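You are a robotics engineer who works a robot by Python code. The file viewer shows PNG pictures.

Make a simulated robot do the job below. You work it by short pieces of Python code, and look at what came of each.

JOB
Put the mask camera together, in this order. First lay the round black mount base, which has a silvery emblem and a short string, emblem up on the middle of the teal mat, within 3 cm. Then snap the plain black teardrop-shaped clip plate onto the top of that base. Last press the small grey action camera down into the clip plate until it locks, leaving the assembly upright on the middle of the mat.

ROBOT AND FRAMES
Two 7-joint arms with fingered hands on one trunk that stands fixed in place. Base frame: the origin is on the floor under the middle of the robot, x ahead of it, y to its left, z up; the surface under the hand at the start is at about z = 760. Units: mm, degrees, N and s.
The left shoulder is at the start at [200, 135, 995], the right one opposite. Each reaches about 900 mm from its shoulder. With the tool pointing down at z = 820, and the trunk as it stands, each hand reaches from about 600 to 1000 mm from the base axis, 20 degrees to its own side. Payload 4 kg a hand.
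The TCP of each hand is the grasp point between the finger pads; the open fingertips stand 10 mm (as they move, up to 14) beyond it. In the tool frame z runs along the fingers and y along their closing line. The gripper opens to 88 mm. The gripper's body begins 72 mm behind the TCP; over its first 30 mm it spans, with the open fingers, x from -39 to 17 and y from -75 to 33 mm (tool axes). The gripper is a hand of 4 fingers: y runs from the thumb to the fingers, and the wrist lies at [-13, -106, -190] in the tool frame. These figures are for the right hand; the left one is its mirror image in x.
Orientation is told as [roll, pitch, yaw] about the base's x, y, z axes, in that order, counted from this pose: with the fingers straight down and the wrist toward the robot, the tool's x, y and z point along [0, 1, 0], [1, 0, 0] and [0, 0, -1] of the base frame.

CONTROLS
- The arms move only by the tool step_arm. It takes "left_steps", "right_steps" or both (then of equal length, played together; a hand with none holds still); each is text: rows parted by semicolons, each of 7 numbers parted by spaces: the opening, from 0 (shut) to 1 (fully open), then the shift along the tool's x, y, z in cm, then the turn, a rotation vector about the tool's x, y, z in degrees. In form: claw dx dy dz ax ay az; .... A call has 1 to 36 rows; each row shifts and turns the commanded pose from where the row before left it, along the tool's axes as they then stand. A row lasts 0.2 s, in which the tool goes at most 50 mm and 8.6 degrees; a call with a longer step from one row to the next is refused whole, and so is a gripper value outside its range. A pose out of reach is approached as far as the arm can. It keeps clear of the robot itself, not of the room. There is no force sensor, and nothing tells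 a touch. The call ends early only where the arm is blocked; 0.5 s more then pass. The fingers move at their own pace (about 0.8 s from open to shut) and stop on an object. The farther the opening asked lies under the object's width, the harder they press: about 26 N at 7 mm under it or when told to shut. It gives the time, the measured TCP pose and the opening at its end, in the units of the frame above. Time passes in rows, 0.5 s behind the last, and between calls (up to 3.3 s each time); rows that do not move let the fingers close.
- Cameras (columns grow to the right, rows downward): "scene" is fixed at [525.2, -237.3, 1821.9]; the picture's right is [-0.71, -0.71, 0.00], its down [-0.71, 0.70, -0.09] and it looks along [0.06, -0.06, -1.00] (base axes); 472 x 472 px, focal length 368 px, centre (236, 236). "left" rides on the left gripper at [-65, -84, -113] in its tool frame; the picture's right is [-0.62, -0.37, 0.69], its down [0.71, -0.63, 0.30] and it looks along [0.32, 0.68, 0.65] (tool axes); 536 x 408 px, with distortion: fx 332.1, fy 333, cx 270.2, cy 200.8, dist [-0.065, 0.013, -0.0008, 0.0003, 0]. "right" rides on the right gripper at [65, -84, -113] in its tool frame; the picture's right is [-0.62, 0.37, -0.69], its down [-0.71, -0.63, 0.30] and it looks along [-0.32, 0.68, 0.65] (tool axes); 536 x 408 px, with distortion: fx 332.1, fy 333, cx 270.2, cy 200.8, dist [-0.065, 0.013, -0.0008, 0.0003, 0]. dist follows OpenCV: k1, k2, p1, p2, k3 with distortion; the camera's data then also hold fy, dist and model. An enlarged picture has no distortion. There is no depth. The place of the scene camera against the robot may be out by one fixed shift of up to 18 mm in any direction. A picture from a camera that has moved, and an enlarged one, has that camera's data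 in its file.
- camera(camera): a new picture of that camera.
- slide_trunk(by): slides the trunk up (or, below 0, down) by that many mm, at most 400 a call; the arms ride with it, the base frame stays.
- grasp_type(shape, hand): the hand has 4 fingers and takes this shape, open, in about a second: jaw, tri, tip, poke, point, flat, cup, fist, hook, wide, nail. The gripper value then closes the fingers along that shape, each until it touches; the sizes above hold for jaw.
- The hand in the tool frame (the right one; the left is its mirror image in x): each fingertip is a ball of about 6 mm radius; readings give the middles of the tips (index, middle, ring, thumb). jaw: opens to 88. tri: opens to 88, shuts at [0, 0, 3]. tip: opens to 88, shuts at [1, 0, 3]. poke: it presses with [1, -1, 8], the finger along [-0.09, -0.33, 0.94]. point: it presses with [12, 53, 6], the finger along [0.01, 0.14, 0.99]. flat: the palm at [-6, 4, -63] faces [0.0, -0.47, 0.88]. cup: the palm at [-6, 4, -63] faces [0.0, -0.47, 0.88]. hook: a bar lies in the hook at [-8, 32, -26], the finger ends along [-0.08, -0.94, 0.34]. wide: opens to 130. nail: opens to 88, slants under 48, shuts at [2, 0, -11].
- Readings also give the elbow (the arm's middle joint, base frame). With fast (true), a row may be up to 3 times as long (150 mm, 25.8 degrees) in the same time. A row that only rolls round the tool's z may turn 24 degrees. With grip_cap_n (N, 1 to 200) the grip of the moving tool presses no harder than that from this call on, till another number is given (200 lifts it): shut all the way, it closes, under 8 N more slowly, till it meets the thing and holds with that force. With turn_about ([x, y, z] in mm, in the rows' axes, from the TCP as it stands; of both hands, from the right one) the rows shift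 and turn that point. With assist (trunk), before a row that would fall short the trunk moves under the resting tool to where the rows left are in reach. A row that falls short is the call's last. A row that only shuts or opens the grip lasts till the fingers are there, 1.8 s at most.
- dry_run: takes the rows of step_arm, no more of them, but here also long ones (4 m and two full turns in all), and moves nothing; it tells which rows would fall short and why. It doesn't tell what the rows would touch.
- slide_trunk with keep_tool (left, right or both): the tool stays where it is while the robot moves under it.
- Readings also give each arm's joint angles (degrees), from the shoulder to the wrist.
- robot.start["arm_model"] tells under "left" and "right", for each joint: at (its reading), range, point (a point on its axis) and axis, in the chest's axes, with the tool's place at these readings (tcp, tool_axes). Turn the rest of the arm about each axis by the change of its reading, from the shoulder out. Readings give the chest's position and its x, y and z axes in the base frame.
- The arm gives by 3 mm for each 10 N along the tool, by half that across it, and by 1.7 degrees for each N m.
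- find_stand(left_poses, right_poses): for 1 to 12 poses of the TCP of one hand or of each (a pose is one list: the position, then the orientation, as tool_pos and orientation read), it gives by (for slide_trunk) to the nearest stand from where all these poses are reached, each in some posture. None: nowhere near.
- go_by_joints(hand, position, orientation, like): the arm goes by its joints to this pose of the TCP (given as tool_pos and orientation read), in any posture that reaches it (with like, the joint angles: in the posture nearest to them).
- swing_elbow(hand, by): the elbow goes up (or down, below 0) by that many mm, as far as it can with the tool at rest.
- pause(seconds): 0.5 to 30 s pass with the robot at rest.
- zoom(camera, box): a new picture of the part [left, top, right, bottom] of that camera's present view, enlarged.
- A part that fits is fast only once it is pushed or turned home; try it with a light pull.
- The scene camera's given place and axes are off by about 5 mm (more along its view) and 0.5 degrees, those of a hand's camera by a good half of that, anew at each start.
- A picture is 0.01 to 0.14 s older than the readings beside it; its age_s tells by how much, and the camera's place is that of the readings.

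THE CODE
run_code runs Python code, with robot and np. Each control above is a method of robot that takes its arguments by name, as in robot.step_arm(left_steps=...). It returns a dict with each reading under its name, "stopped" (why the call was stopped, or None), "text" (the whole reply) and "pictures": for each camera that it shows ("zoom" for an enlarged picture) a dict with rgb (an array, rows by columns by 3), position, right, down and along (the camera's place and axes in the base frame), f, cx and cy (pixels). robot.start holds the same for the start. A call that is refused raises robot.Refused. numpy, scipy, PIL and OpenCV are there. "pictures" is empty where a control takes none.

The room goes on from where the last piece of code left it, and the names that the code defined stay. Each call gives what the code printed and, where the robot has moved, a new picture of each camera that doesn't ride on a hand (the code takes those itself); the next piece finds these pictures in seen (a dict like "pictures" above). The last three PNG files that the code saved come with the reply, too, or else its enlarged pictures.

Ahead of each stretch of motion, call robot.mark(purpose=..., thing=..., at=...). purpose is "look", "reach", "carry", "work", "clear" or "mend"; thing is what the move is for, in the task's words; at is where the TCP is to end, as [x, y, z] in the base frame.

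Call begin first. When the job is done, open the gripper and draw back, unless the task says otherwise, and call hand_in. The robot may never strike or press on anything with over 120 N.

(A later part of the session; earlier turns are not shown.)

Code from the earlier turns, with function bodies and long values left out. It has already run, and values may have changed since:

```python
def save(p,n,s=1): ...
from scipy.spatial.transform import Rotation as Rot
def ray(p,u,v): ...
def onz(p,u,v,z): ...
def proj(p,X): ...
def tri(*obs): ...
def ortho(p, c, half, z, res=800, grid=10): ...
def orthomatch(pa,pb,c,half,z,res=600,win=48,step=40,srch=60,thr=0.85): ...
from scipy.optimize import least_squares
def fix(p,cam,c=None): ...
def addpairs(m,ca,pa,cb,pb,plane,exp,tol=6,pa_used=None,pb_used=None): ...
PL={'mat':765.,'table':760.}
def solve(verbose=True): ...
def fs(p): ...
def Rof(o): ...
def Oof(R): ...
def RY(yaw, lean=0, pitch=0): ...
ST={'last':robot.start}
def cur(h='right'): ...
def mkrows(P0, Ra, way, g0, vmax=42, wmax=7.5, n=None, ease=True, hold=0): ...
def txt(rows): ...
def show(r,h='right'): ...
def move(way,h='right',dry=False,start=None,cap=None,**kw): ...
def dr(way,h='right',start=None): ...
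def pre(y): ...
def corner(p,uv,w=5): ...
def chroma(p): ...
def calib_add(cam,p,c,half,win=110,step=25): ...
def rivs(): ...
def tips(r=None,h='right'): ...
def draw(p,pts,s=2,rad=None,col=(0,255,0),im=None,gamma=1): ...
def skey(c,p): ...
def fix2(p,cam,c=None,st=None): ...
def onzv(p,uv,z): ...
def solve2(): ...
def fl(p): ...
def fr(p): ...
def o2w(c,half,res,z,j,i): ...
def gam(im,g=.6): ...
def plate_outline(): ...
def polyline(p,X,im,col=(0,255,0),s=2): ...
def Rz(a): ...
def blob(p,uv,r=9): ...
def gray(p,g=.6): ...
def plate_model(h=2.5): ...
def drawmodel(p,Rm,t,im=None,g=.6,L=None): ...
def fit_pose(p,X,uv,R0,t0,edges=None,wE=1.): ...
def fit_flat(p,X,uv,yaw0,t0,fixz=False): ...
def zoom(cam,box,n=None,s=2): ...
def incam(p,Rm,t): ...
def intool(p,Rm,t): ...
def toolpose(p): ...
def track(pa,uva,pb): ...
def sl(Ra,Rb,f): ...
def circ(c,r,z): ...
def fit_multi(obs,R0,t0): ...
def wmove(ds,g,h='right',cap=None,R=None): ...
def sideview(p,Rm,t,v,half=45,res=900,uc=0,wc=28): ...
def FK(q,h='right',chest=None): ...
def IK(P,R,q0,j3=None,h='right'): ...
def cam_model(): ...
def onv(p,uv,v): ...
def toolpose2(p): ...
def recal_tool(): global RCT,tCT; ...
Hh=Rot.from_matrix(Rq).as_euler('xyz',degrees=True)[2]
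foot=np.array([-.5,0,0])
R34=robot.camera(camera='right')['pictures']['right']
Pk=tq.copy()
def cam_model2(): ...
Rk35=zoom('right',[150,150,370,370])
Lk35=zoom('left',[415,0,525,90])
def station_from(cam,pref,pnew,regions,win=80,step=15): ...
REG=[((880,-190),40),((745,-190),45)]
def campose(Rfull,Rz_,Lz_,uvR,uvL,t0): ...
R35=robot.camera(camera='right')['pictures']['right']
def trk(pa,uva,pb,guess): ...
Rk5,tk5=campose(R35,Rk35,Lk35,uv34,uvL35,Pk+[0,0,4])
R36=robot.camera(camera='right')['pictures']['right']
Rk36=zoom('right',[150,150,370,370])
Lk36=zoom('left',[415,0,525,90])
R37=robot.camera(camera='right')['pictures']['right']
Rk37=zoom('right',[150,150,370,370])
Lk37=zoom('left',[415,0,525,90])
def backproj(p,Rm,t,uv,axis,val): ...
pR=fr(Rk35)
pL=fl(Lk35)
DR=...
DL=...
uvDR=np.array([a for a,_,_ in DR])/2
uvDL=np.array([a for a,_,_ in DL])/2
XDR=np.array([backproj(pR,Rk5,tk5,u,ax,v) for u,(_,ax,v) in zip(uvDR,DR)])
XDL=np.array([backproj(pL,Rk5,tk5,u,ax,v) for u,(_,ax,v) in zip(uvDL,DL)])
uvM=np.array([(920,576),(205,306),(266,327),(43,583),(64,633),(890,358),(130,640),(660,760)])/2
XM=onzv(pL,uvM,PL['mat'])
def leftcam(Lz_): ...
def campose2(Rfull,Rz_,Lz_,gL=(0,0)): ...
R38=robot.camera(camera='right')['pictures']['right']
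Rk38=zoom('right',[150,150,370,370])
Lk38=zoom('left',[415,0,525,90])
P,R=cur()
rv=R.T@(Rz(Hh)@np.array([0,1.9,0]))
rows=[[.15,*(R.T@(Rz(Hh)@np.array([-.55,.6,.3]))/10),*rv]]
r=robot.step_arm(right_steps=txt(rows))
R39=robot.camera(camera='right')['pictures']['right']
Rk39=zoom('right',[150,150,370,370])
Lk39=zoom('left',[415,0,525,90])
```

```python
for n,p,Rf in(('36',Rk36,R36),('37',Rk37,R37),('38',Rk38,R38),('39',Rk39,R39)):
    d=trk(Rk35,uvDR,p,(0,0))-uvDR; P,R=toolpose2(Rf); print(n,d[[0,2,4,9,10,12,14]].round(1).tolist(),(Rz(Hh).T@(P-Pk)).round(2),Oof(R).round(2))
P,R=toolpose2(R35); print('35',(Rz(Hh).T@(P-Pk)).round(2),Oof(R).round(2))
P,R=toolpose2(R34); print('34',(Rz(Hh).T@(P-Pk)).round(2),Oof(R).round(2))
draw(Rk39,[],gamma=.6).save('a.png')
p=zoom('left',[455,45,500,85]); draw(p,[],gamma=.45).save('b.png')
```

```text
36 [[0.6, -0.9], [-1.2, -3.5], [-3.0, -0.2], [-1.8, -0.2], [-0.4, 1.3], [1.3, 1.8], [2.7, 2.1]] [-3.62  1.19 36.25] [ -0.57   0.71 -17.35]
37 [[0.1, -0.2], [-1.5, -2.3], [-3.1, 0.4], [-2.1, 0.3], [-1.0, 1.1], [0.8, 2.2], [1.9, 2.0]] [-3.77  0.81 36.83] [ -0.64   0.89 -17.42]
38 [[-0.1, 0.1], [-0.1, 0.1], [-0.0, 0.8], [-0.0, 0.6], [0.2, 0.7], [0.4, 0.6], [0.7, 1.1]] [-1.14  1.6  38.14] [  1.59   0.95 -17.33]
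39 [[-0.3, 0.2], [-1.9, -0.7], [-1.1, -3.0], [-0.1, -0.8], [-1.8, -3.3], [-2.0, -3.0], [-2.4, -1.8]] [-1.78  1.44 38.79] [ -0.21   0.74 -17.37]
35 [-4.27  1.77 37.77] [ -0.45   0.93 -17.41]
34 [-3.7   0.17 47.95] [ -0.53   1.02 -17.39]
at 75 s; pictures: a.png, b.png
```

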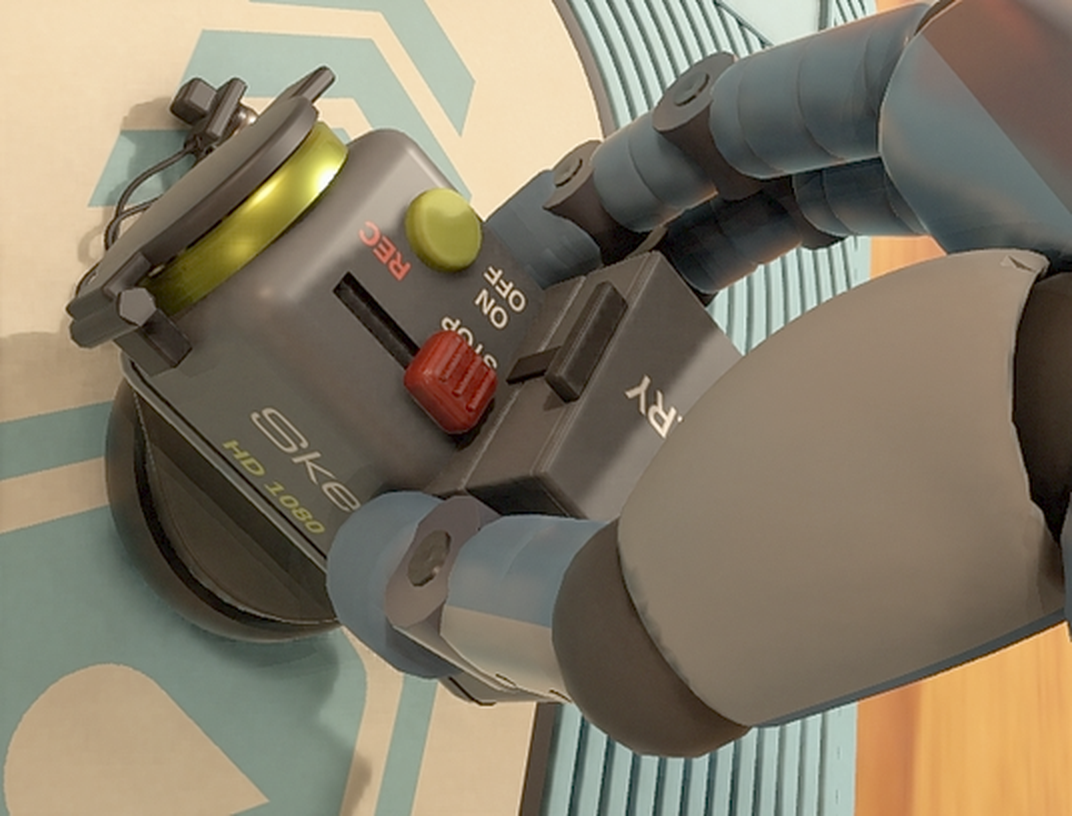

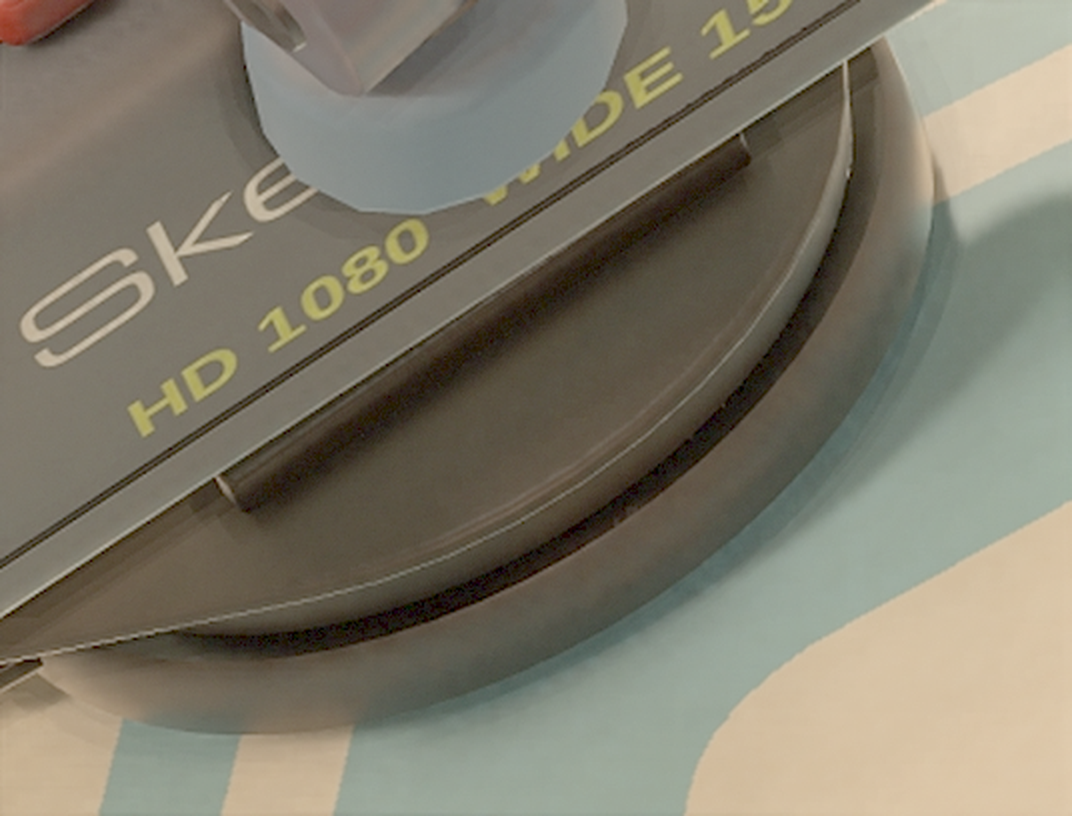

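```python
robot.mark(purpose='work',thing='small grey action camera',at=[798,-205,811])
P,R=cur()
rv=R.T@np.array([0,0,.9])
rows=[[.15,*(R.T@(Rz(Hh)@np.array([-1.3,.2,-.5]))/10),*rv],[.15,*(R.T@np.array([0,0,-1.5])/10),0,0,0],[.15,*(R.T@np.array([0,0,-1.8])/10),0,0,0]]
r=robot.step_arm(right_steps=txt(rows)); ST['last']=r; show(r)
def report(gL=(0,0)):
    Rf=robot.camera(camera='right')['pictures']['right']; a=zoom('right',[150,150,370,370]); b=zoom('left',[415,0,525,90])
    draw(a,[],gamma=.6).save('a.png'); draw(b,[],gamma=.6).save('b.png')
    out=campose2(Rf,a,b,gL); d=trk(Rk35,uvDR,a,(0,0))-uvDR; P,R=toolpose2(Rf)
    print('in-hand px',d[[0,2,4,9,10,12,14]].round(1).tolist(),'TCP in plate frame',(Rz(Hh).T@(P-Pk)).round(2),Oof(R).round(2)); return Rf,a,b
o40=report((-2,10))
```

```text
t 76.4 stop None pos [797.7, -204.6, 815.1] ori [-0.2, 0.9, -16.4] w 26.9 
 tips [[7.7, 22.8, 2.6], [-7.5, 21.7, 3.3], [-20.9, -4.0, -54.4], [1.0, -20.1, 2.9]] 
 q [-6.7, 43.7, -17.8, 99.5, 57.8, 4.6, -42.6] elbow [473.4, -113.6, 1231.5] chest [202.2, -0.7, 995.1]
right 102 [ 0.13 -0.97 -0.82 -0.19  0.03 -0.07] 0.07523895774126929
[ 0.26  0.16 72.9 ] 0.144 foot-pocket [-0.64  0.81  3.04]
in-hand px [[0.1, -0.3], [-1.1, -1.6], [-0.9, -3.8], [-0.1, -1.8], [-1.9, -4.0], [-1.7, -3.2], [-1.9, -2.1]] TCP in plate frame [-4.06  2.43 36.7 ] [ -0.48   0.86 -16.41]
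at 77 s; pictures: scene, a.png, b.png
```

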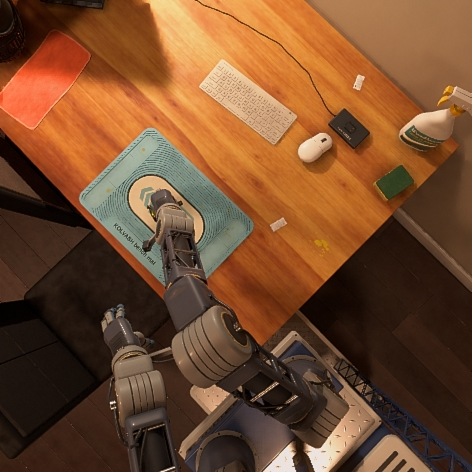

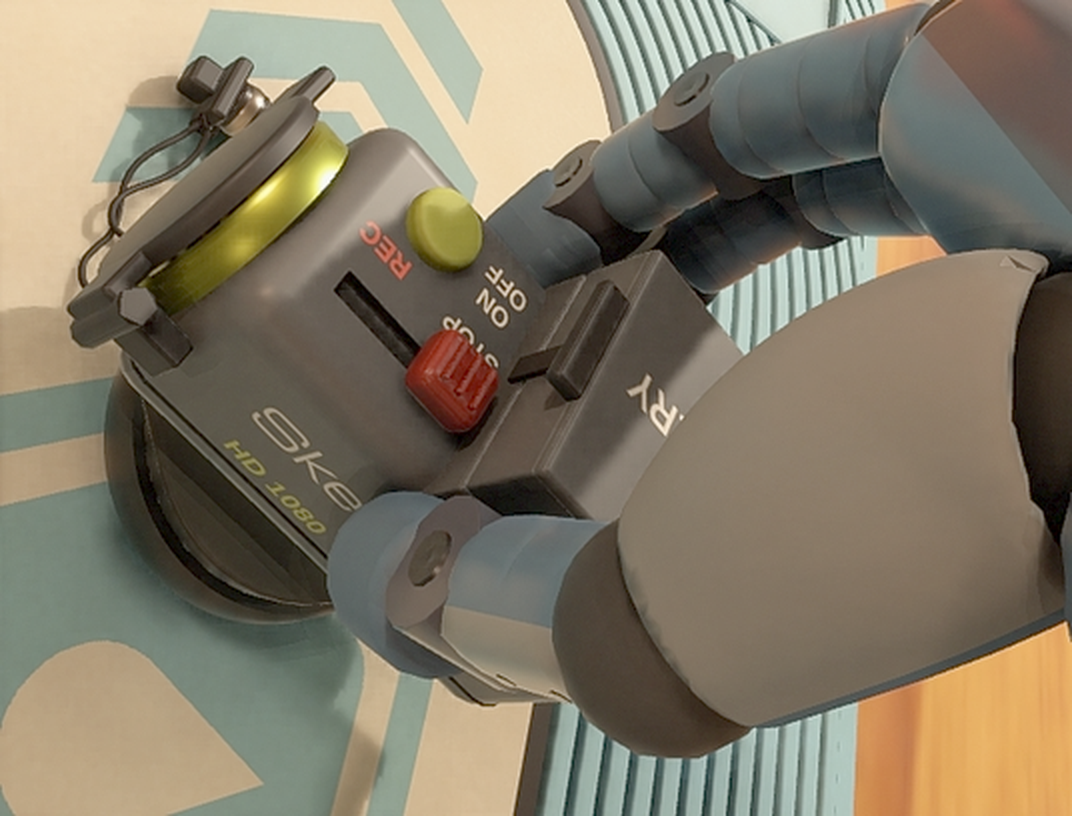

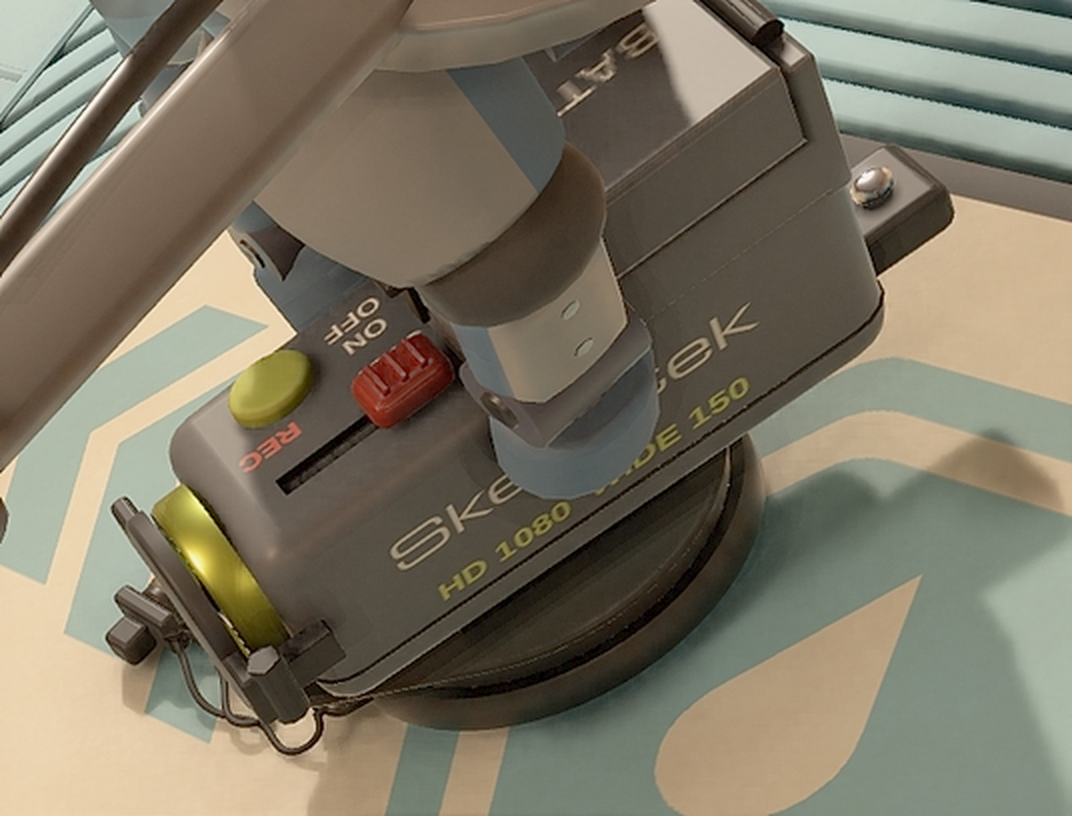

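```python
s_=Rz(Hh)@np.array([.65,-.45,0])
r=wmove([s_,s_,s_],.15)
o41=report((-2,10))
```

```text
t 77.9 stop None pos [800.0, -203.8, 815.3] ori [-0.2, 1.0, -16.4] w 26.9 
 tips [[7.7, 22.8, 2.6], [-7.5, 21.7, 3.3], [-20.9, -4.0, -54.4], [0.6, -20.1, 2.2]] 
 q [-7.5, 44.1, -18.8, 99.0, 57.8, 5.3, -42.1] elbow [477.2, -111.9, 1229.7] chest [202.2, -0.7, 995.1]
right 101 [-1.17 -0.5   0.34 -0.1   0.14 -0.06] 0.06281155617650953
[ 1.07  0.38 73.71] 0.131 foot-pocket [-0.29  0.13  2.86]
in-hand px [[0.7, -0.6], [1.0, -1.5], [0.2, -0.8], [0.0, -0.2], [0.5, -0.3], [0.3, 0.8], [0.5, 0.7]] TCP in plate frame [-3.09  1.19 36.36] [ -0.55   0.96 -16.4 ]
at 78 s; pictures: scene, a.png, b.png
```

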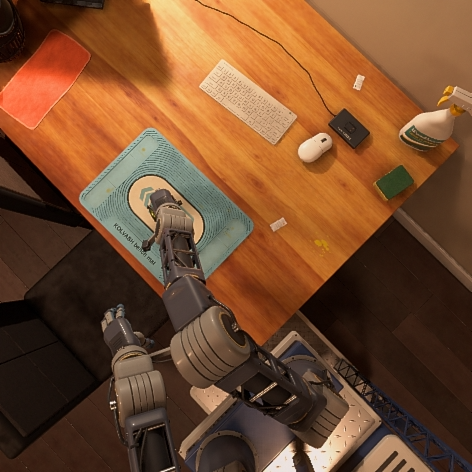

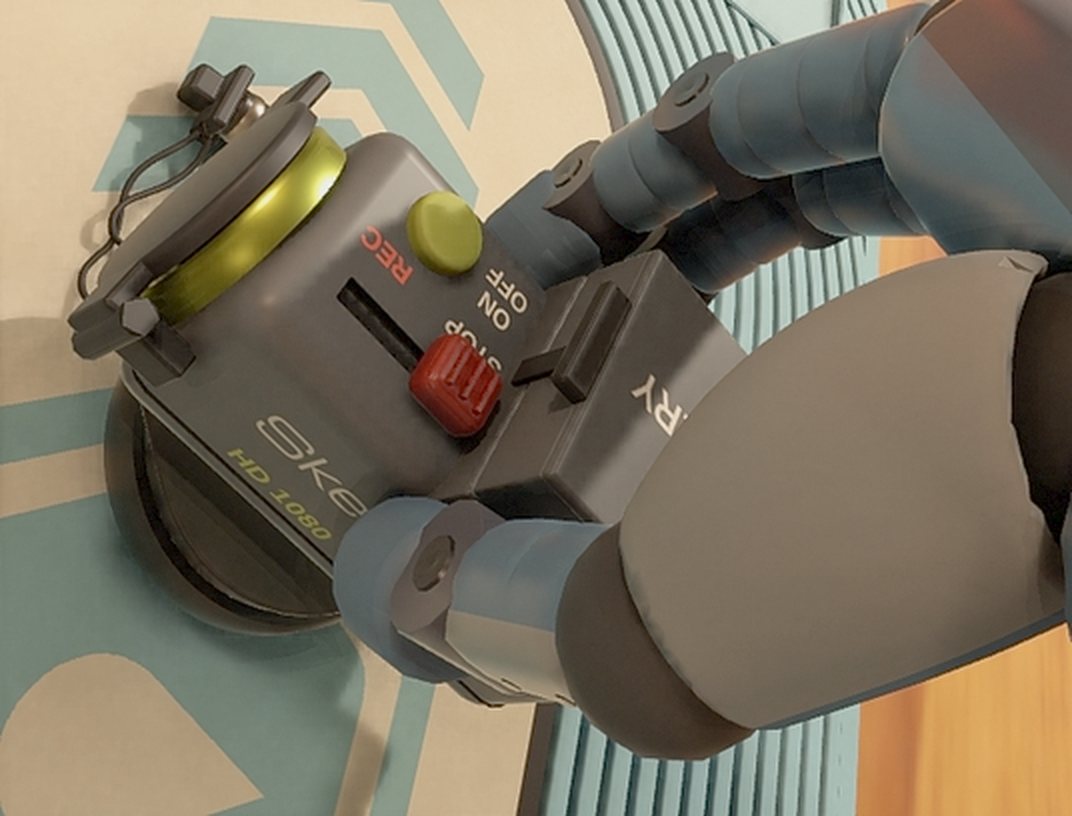

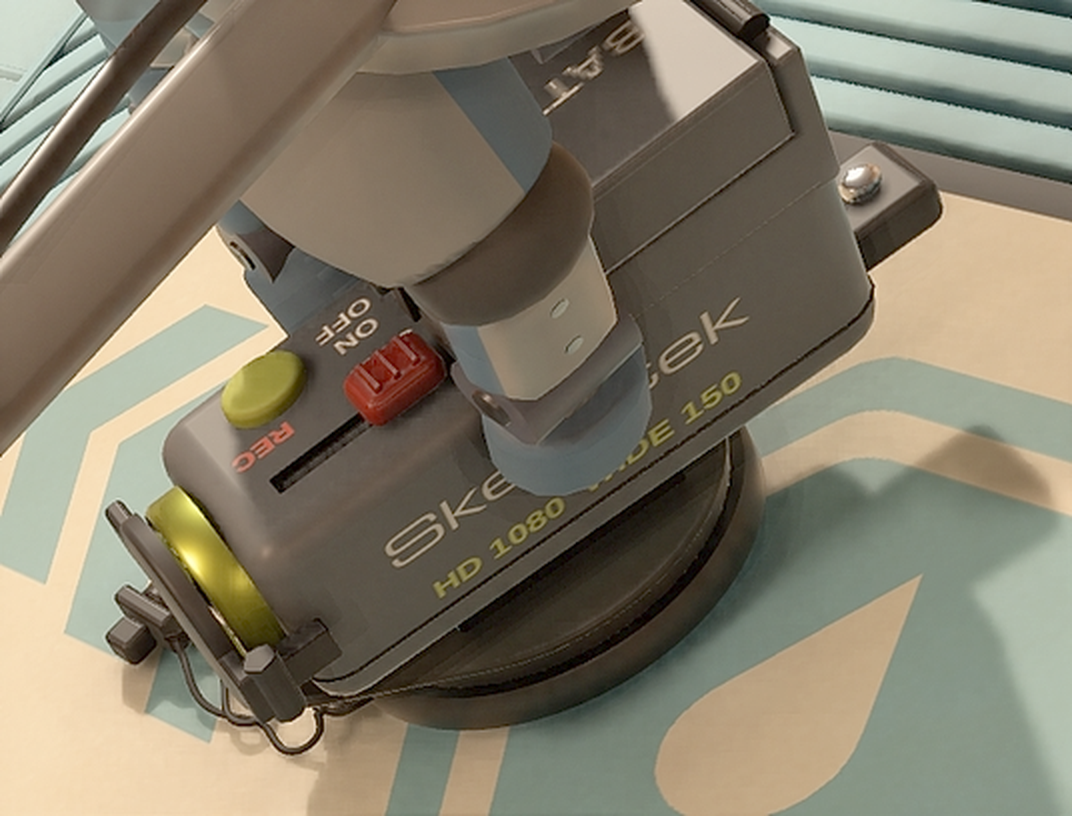

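```python
P,R=cur(); s_=R.T@(Rz(Hh)@np.array([.55,0,-.3]))/10; rv=R.T@np.array([0,0,-.25])
r=robot.step_arm(right_steps=txt([[.15,*s_,*rv]]*3)); ST['last']=r; show(r)
o42=report((-4,12))
```

```text
t 78.7 stop None pos [799.9, -202.5, 814.9] ori [-0.2, 1.1, -17.0] w 26.8 
 tips [[7.7, 22.8, 2.6], [-7.5, 21.7, 3.3], [-20.9, -4.0, -54.4], [0.6, -20.1, 2.2]] 
 q [-8.7, 44.6, -20.2, 98.8, 57.9, 5.7, -41.0] elbow [478.5, -107.0, 1230.0] chest [202.2, -0.7, 995.0]
right 99 [ 0.03  0.72 -0.43 -0.1   0.06 -0.01] 0.05498605677915975
[ 0.55 -1.4  73.46] 0.205 foot-pocket [ 2.34 -1.2   1.53]
in-hand px [[0.4, 0.5], [2.2, 2.3], [3.1, -0.1], [2.5, -0.3], [0.9, -0.8], [0.1, -1.1], [-0.7, -1.1]] TCP in plate frame [-1.16  0.48 35.37] [ -0.48   1.11 -16.92]
at 79 s; pictures: scene, a.png, b.png
```

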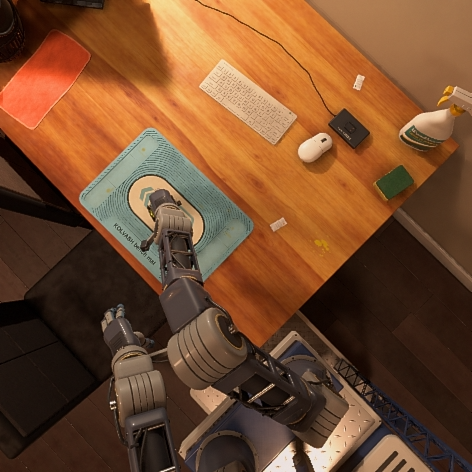

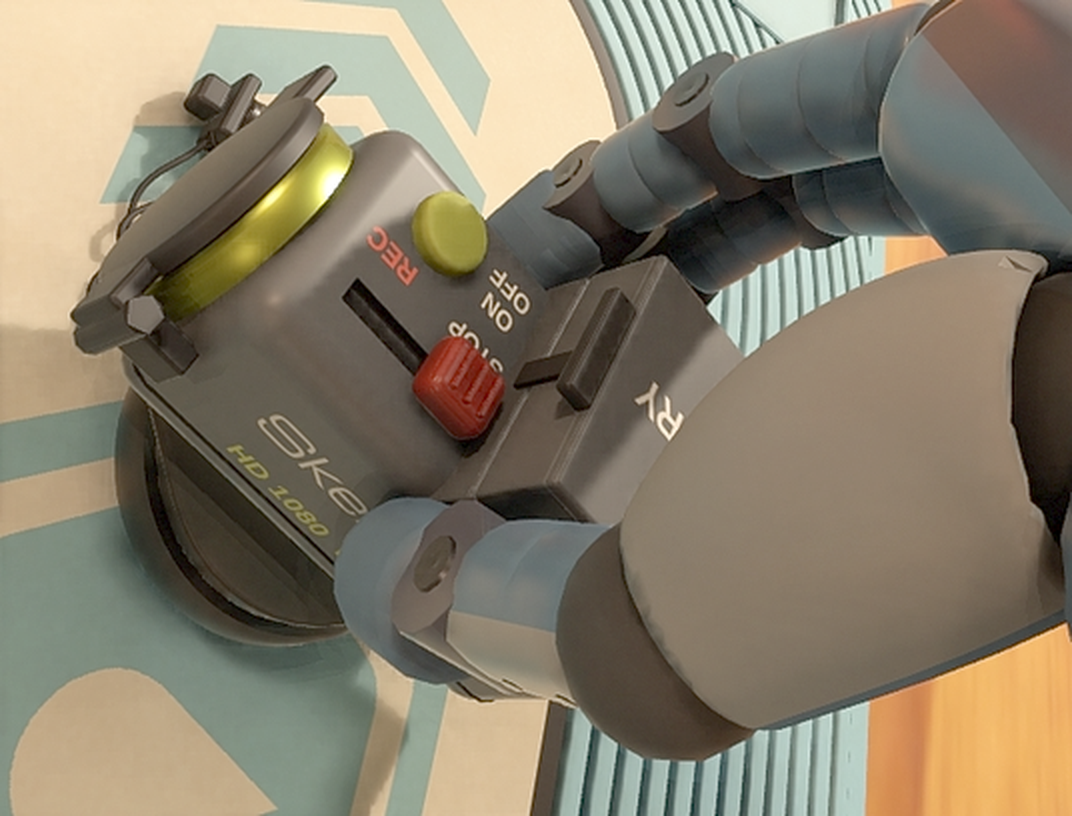

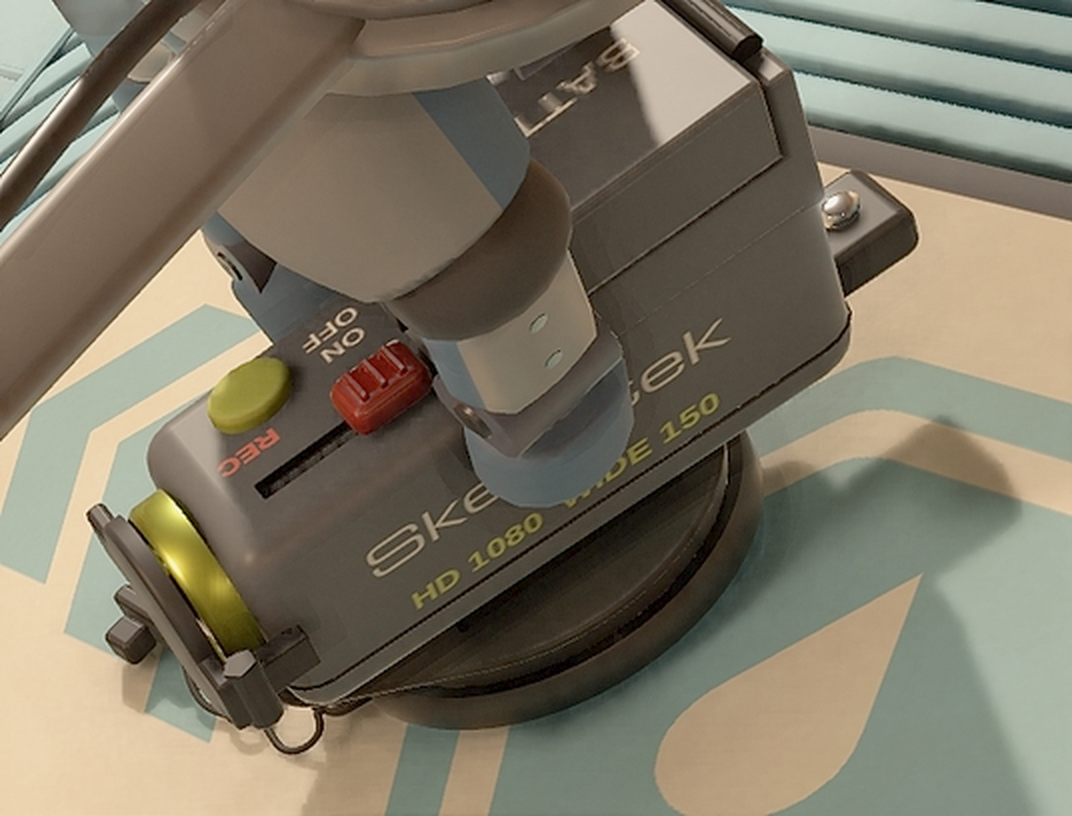

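```python
s_=Rz(Hh)@np.array([-.85,.3,-.5])
r=wmove([s_,s_,s_],.15)
o43=report((-1,14))
```

```text
t 79.5 stop None pos [800.1, -203.7, 814.2] ori [-0.2, 0.8, -16.8] w 26.8 
 tips [[7.7, 22.8, 2.6], [-8.3, 22.8, 2.1], [-20.9, -4.0, -54.4], [0.6, -20.1, 2.2]] 
 q [-7.7, 44.3, -18.8, 99.1, 58.0, 4.8, -41.7] elbow [475.6, -108.7, 1231.2] chest [202.2, -0.7, 995.1]
right 101 [-0.84  0.    0.52 -0.3   0.14 -0.05] 0.06946997414487747
[-4.000e-02 -2.600e+00  7.333e+01] 0.341 foot-pocket [ 2.73 -0.67  1.6 ]
in-hand px [[0.4, 0.4], [3.1, 4.4], [5.1, -0.8], [4.8, -0.2], [1.9, -2.0], [0.1, -3.3], [-1.7, -3.1]] TCP in plate frame [-1.75  1.18 34.99] [ -0.59   0.91 -16.9 ]
at 79 s; pictures: scene, a.png, b.png
```

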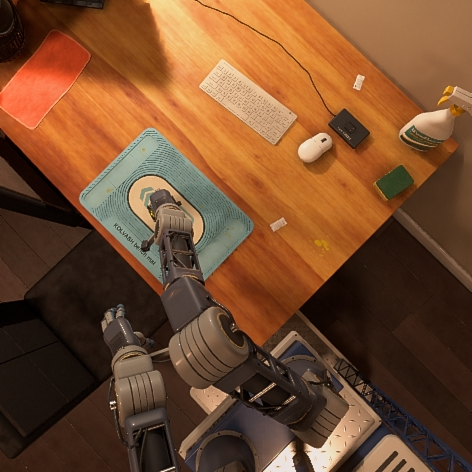

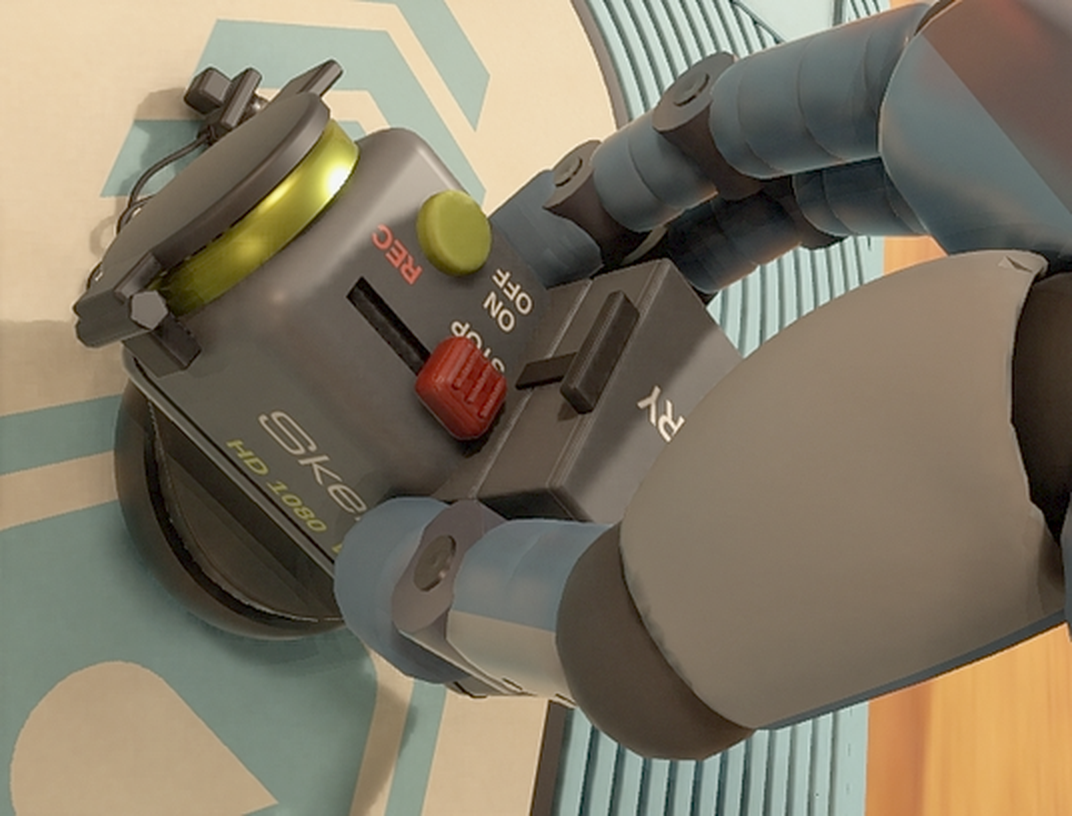

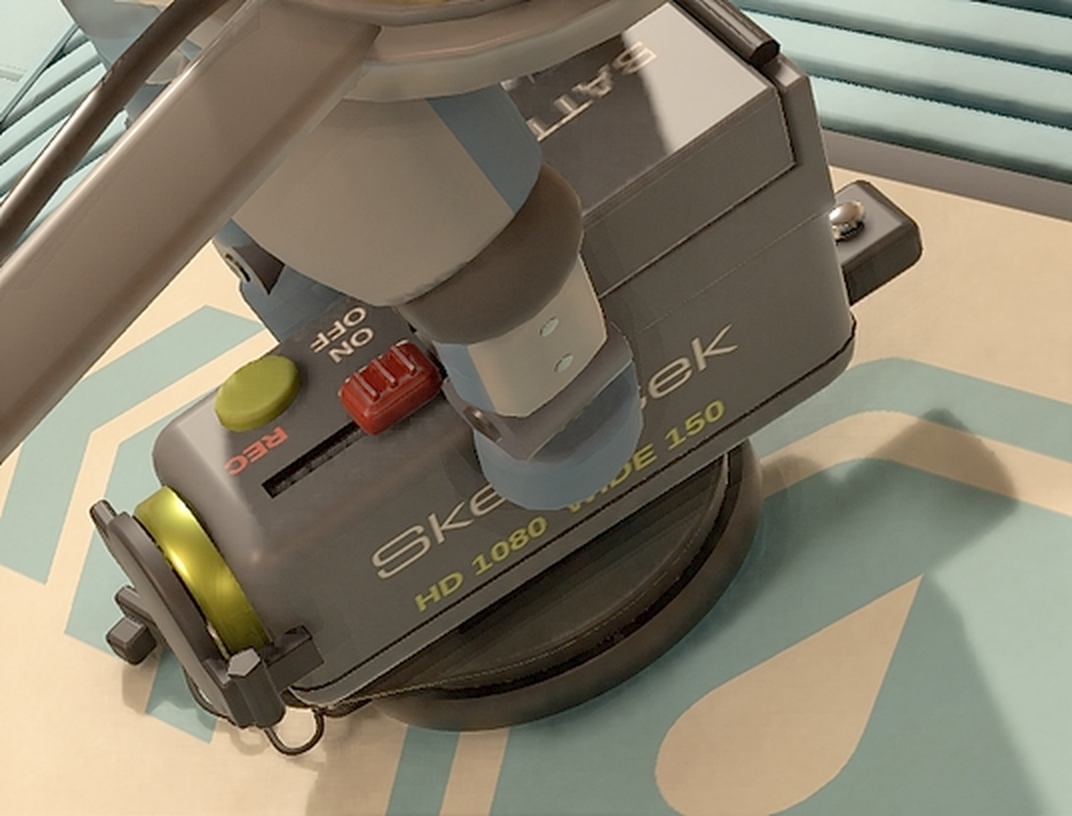

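```python
Hm=Rz(Hh)
r=wmove([Hm@[-.5,0,2.0],Hm@[-.8,0,0],Hm@[-.7,0,0],Hm@[0,0,-1.0],Hm@[0,0,-1.5]],.15)
o44=report((2,14))
```

```text
t 80.8 stop None pos [798.1, -205.5, 813.4] ori [-0.2, 0.8, -17.1] w 26.6 
 tips [[7.7, 22.8, 2.6], [-7.8, 21.8, 3.1], [-20.9, -4.0, -54.4], [0.6, -20.1, 2.2]] 
 q [-6.8, 44.1, -17.9, 99.4, 57.9, 4.2, -41.9] elbow [476.5, -115.7, 1232.8] chest [202.2, -0.7, 995.1]
right 102 [-1.45  1.05  0.69 -0.2   0.17 -0.04] 0.09691269556222722
[7.000e-02 5.000e-01 7.324e+01] 0.153 foot-pocket [-1.66  0.66  1.17]
in-hand px [[0.1, -0.1], [0.4, -0.1], [-0.1, 0.3], [-0.0, 0.1], [0.7, 1.1], [0.7, 1.2], [0.9, 1.0]] TCP in plate frame [-4.59  1.99 34.05] [ -0.39   0.87 -17.19]
at 81 s; pictures: scene, a.png, b.png
```

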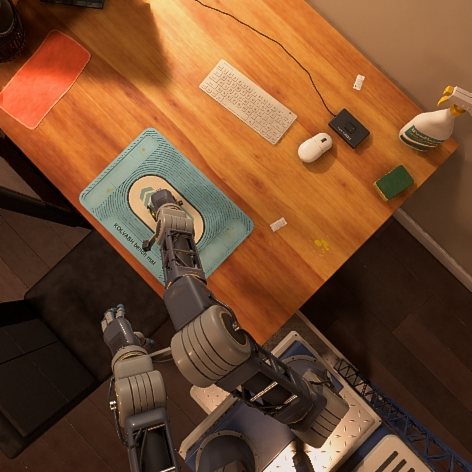

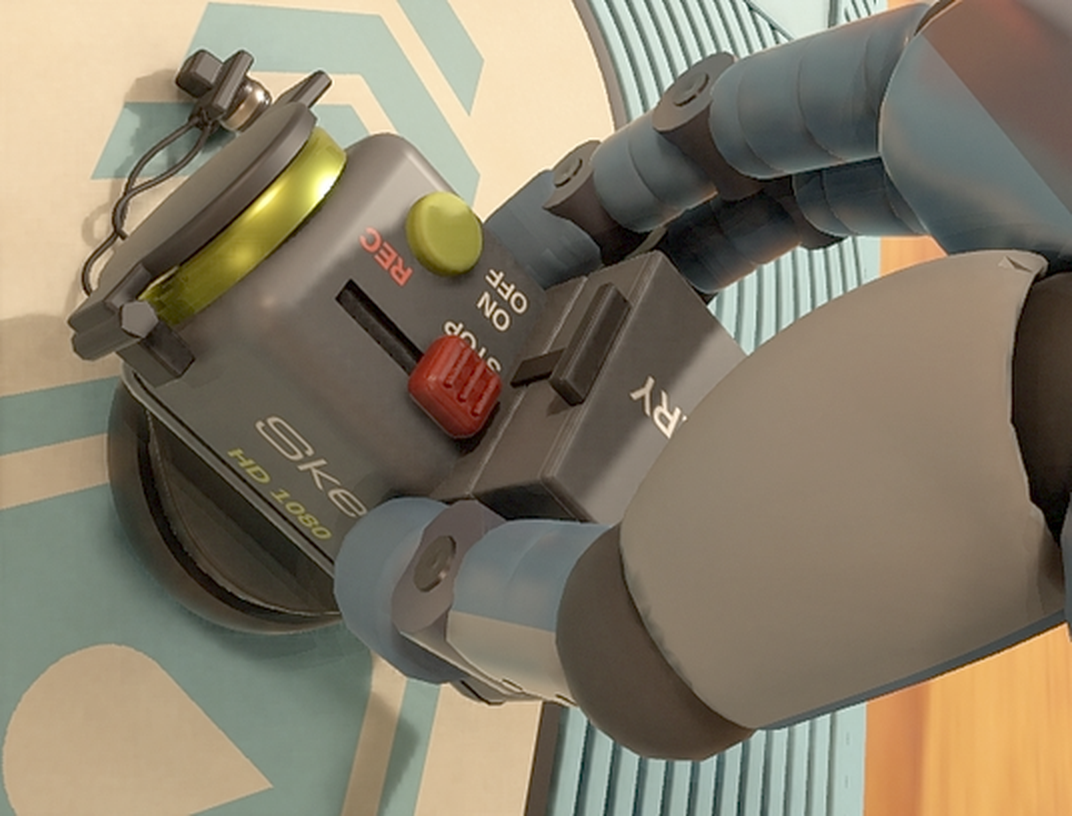

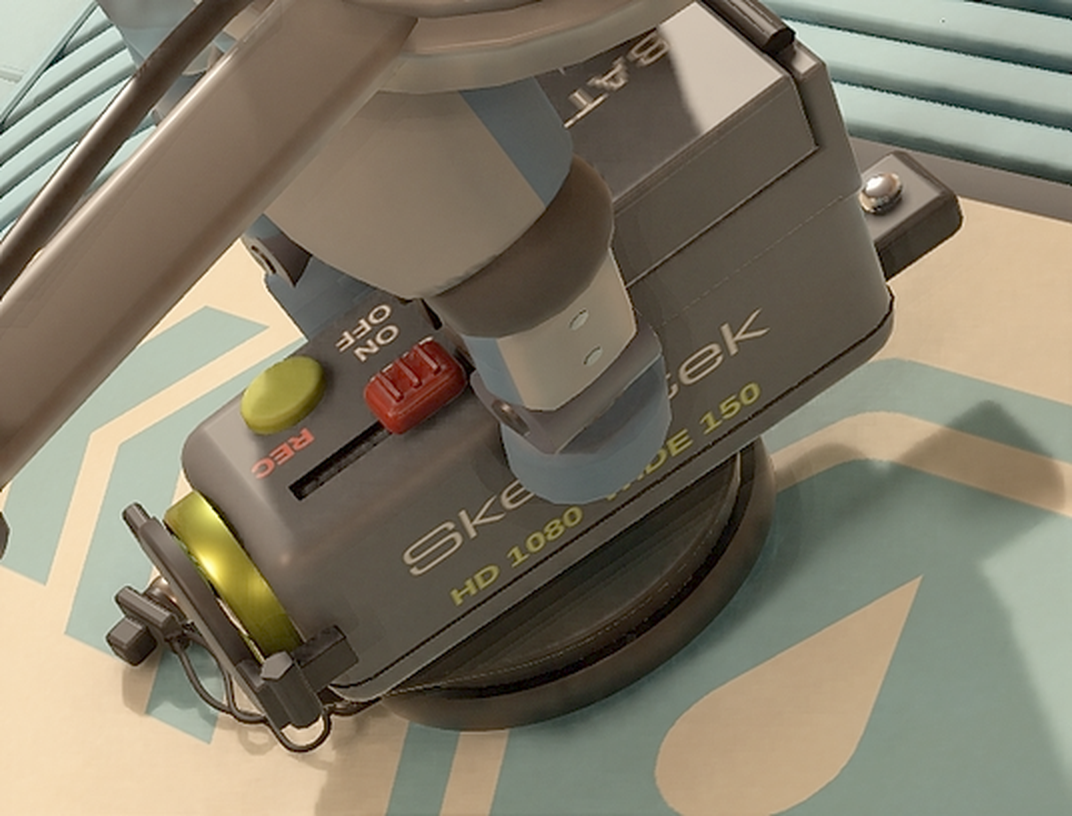

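```python
r=wmove([[0,0,-2.5],[0,0,-2.5],[0,0,-2.2]],.15)
o45=report((8,18))
```

```text
t 81.6 stop None pos [798.2, -206.8, 811.3] ori [-0.2, 0.4, -17.2] w 26.8 
 tips [[6.9, 22.1, 3.2], [-7.8, 21.8, 3.1], [-20.9, -4.0, -54.4], [0.6, -20.1, 2.2]] 
 q [-5.9, 44.2, -16.5, 99.5, 57.9, 3.0, -42.3] elbow [474.5, -116.0, 1228.3] chest [201.8, -0.6, 995.4]
right 102 [ 0.21 -1.27 -1.36 -0.07  0.2  -0.06] 0.07163297605782026
[-0.09 -0.61 73.52] 4.335 foot-pocket [-1.05  0.32  0.86]
in-hand px [[1.5, 0.2], [3.0, 1.8], [1.3, 1.7], [1.1, 0.2], [0.8, 2.3], [0.8, 2.3], [1.1, 2.0]] TCP in plate frame [-4.96  0.75 32.54] [ -0.24   0.53 -17.19]
at 82 s; pictures: scene, a.png, b.png
```

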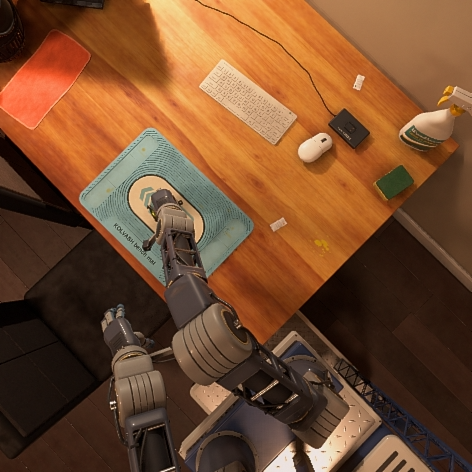

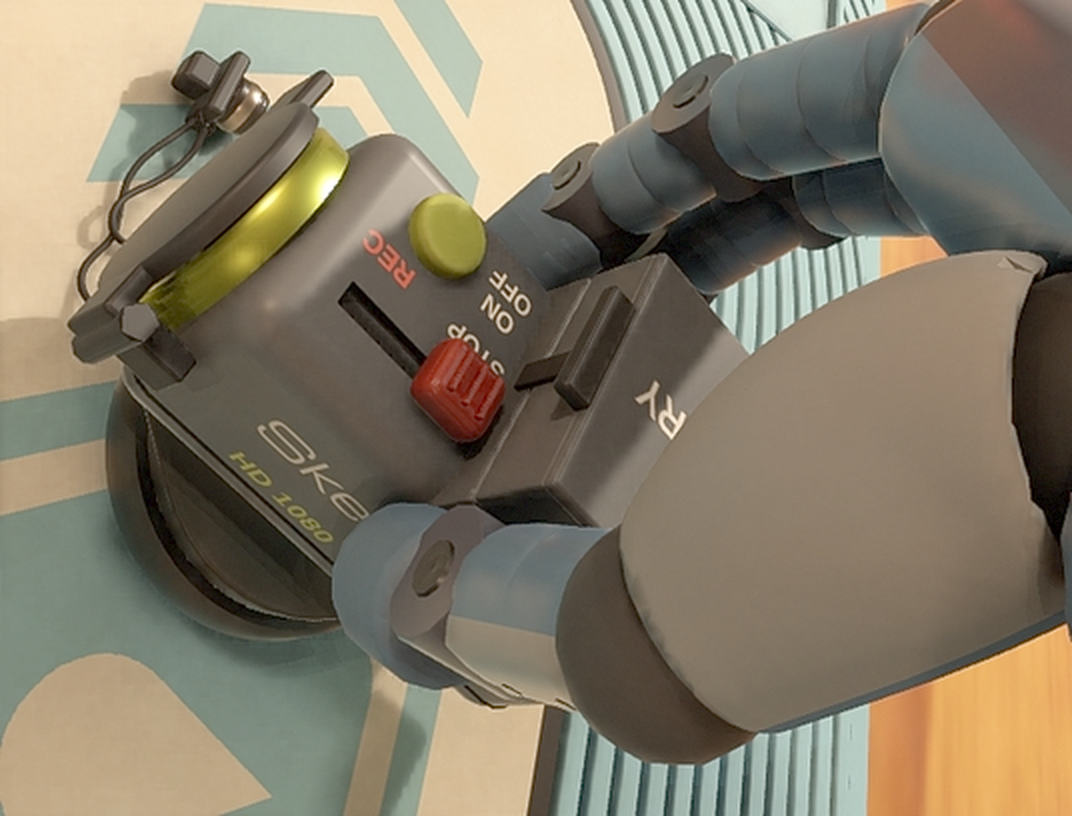

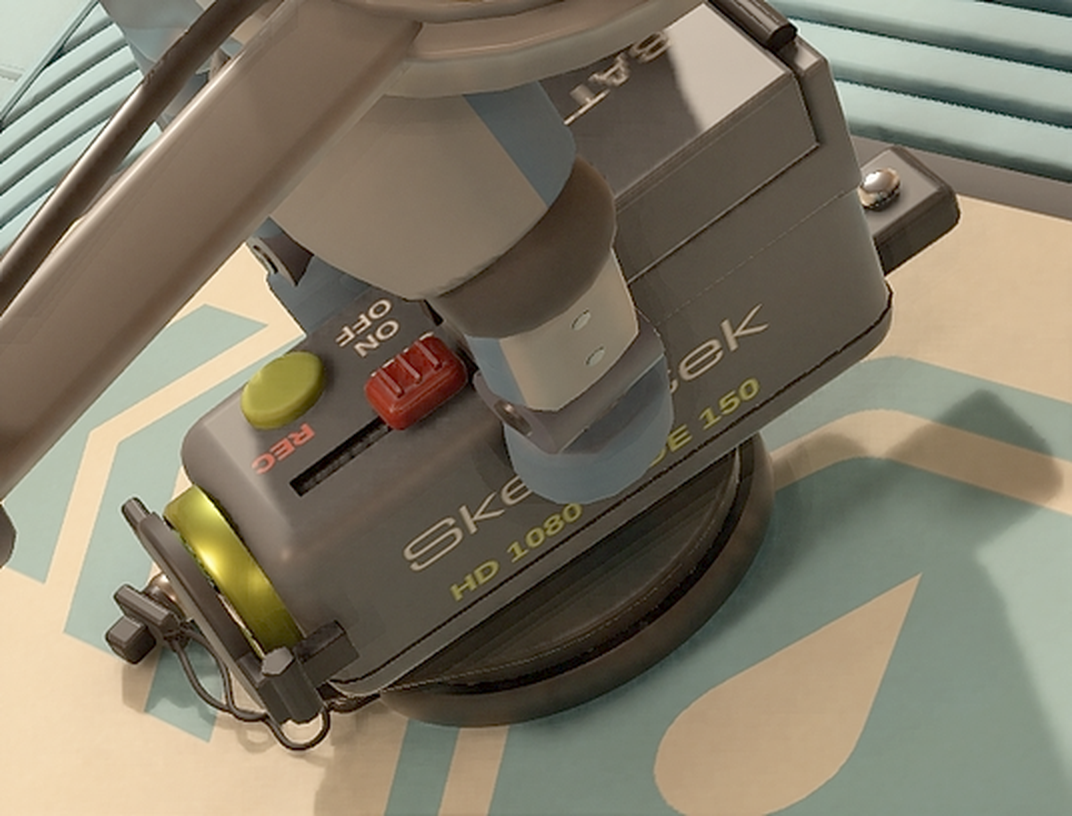

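```python
r=wmove([[0,0,5],[0,0,5],[0,0,4]],.15)
o46=report((2,0))
```

```text
t 82.4 stop None pos [799.2, -206.5, 817.2] ori [-0.2, 0.7, -17.1] w 26.8 
 tips [[6.9, 22.1, 3.2], [-7.8, 21.8, 3.1], [-20.9, -4.0, -54.4], [0.6, -20.1, 2.2]] 
 q [-8.2, 44.0, -19.8, 99.1, 57.6, 5.6, -40.9] elbow [473.7, -107.2, 1227.6] chest [202.3, -0.7, 994.9]
right 103 [-0.09 -0.29 -1.78 -0.18  0.17 -0.09] 0.09393482739566494
[-0.08  0.18 73.47] 0.288 foot-pocket [-1.37  0.21  4.2 ]
in-hand px [[-0.4, 1.2], [-0.1, 1.8], [-1.1, 2.3], [-1.1, 1.4], [-0.5, 2.6], [-0.3, 3.2], [0.1, 2.8]] TCP in plate frame [-4.39  1.09 36.71] [ -0.34   0.9  -17.18]
at 82 s; pictures: scene, a.png, b.png
```

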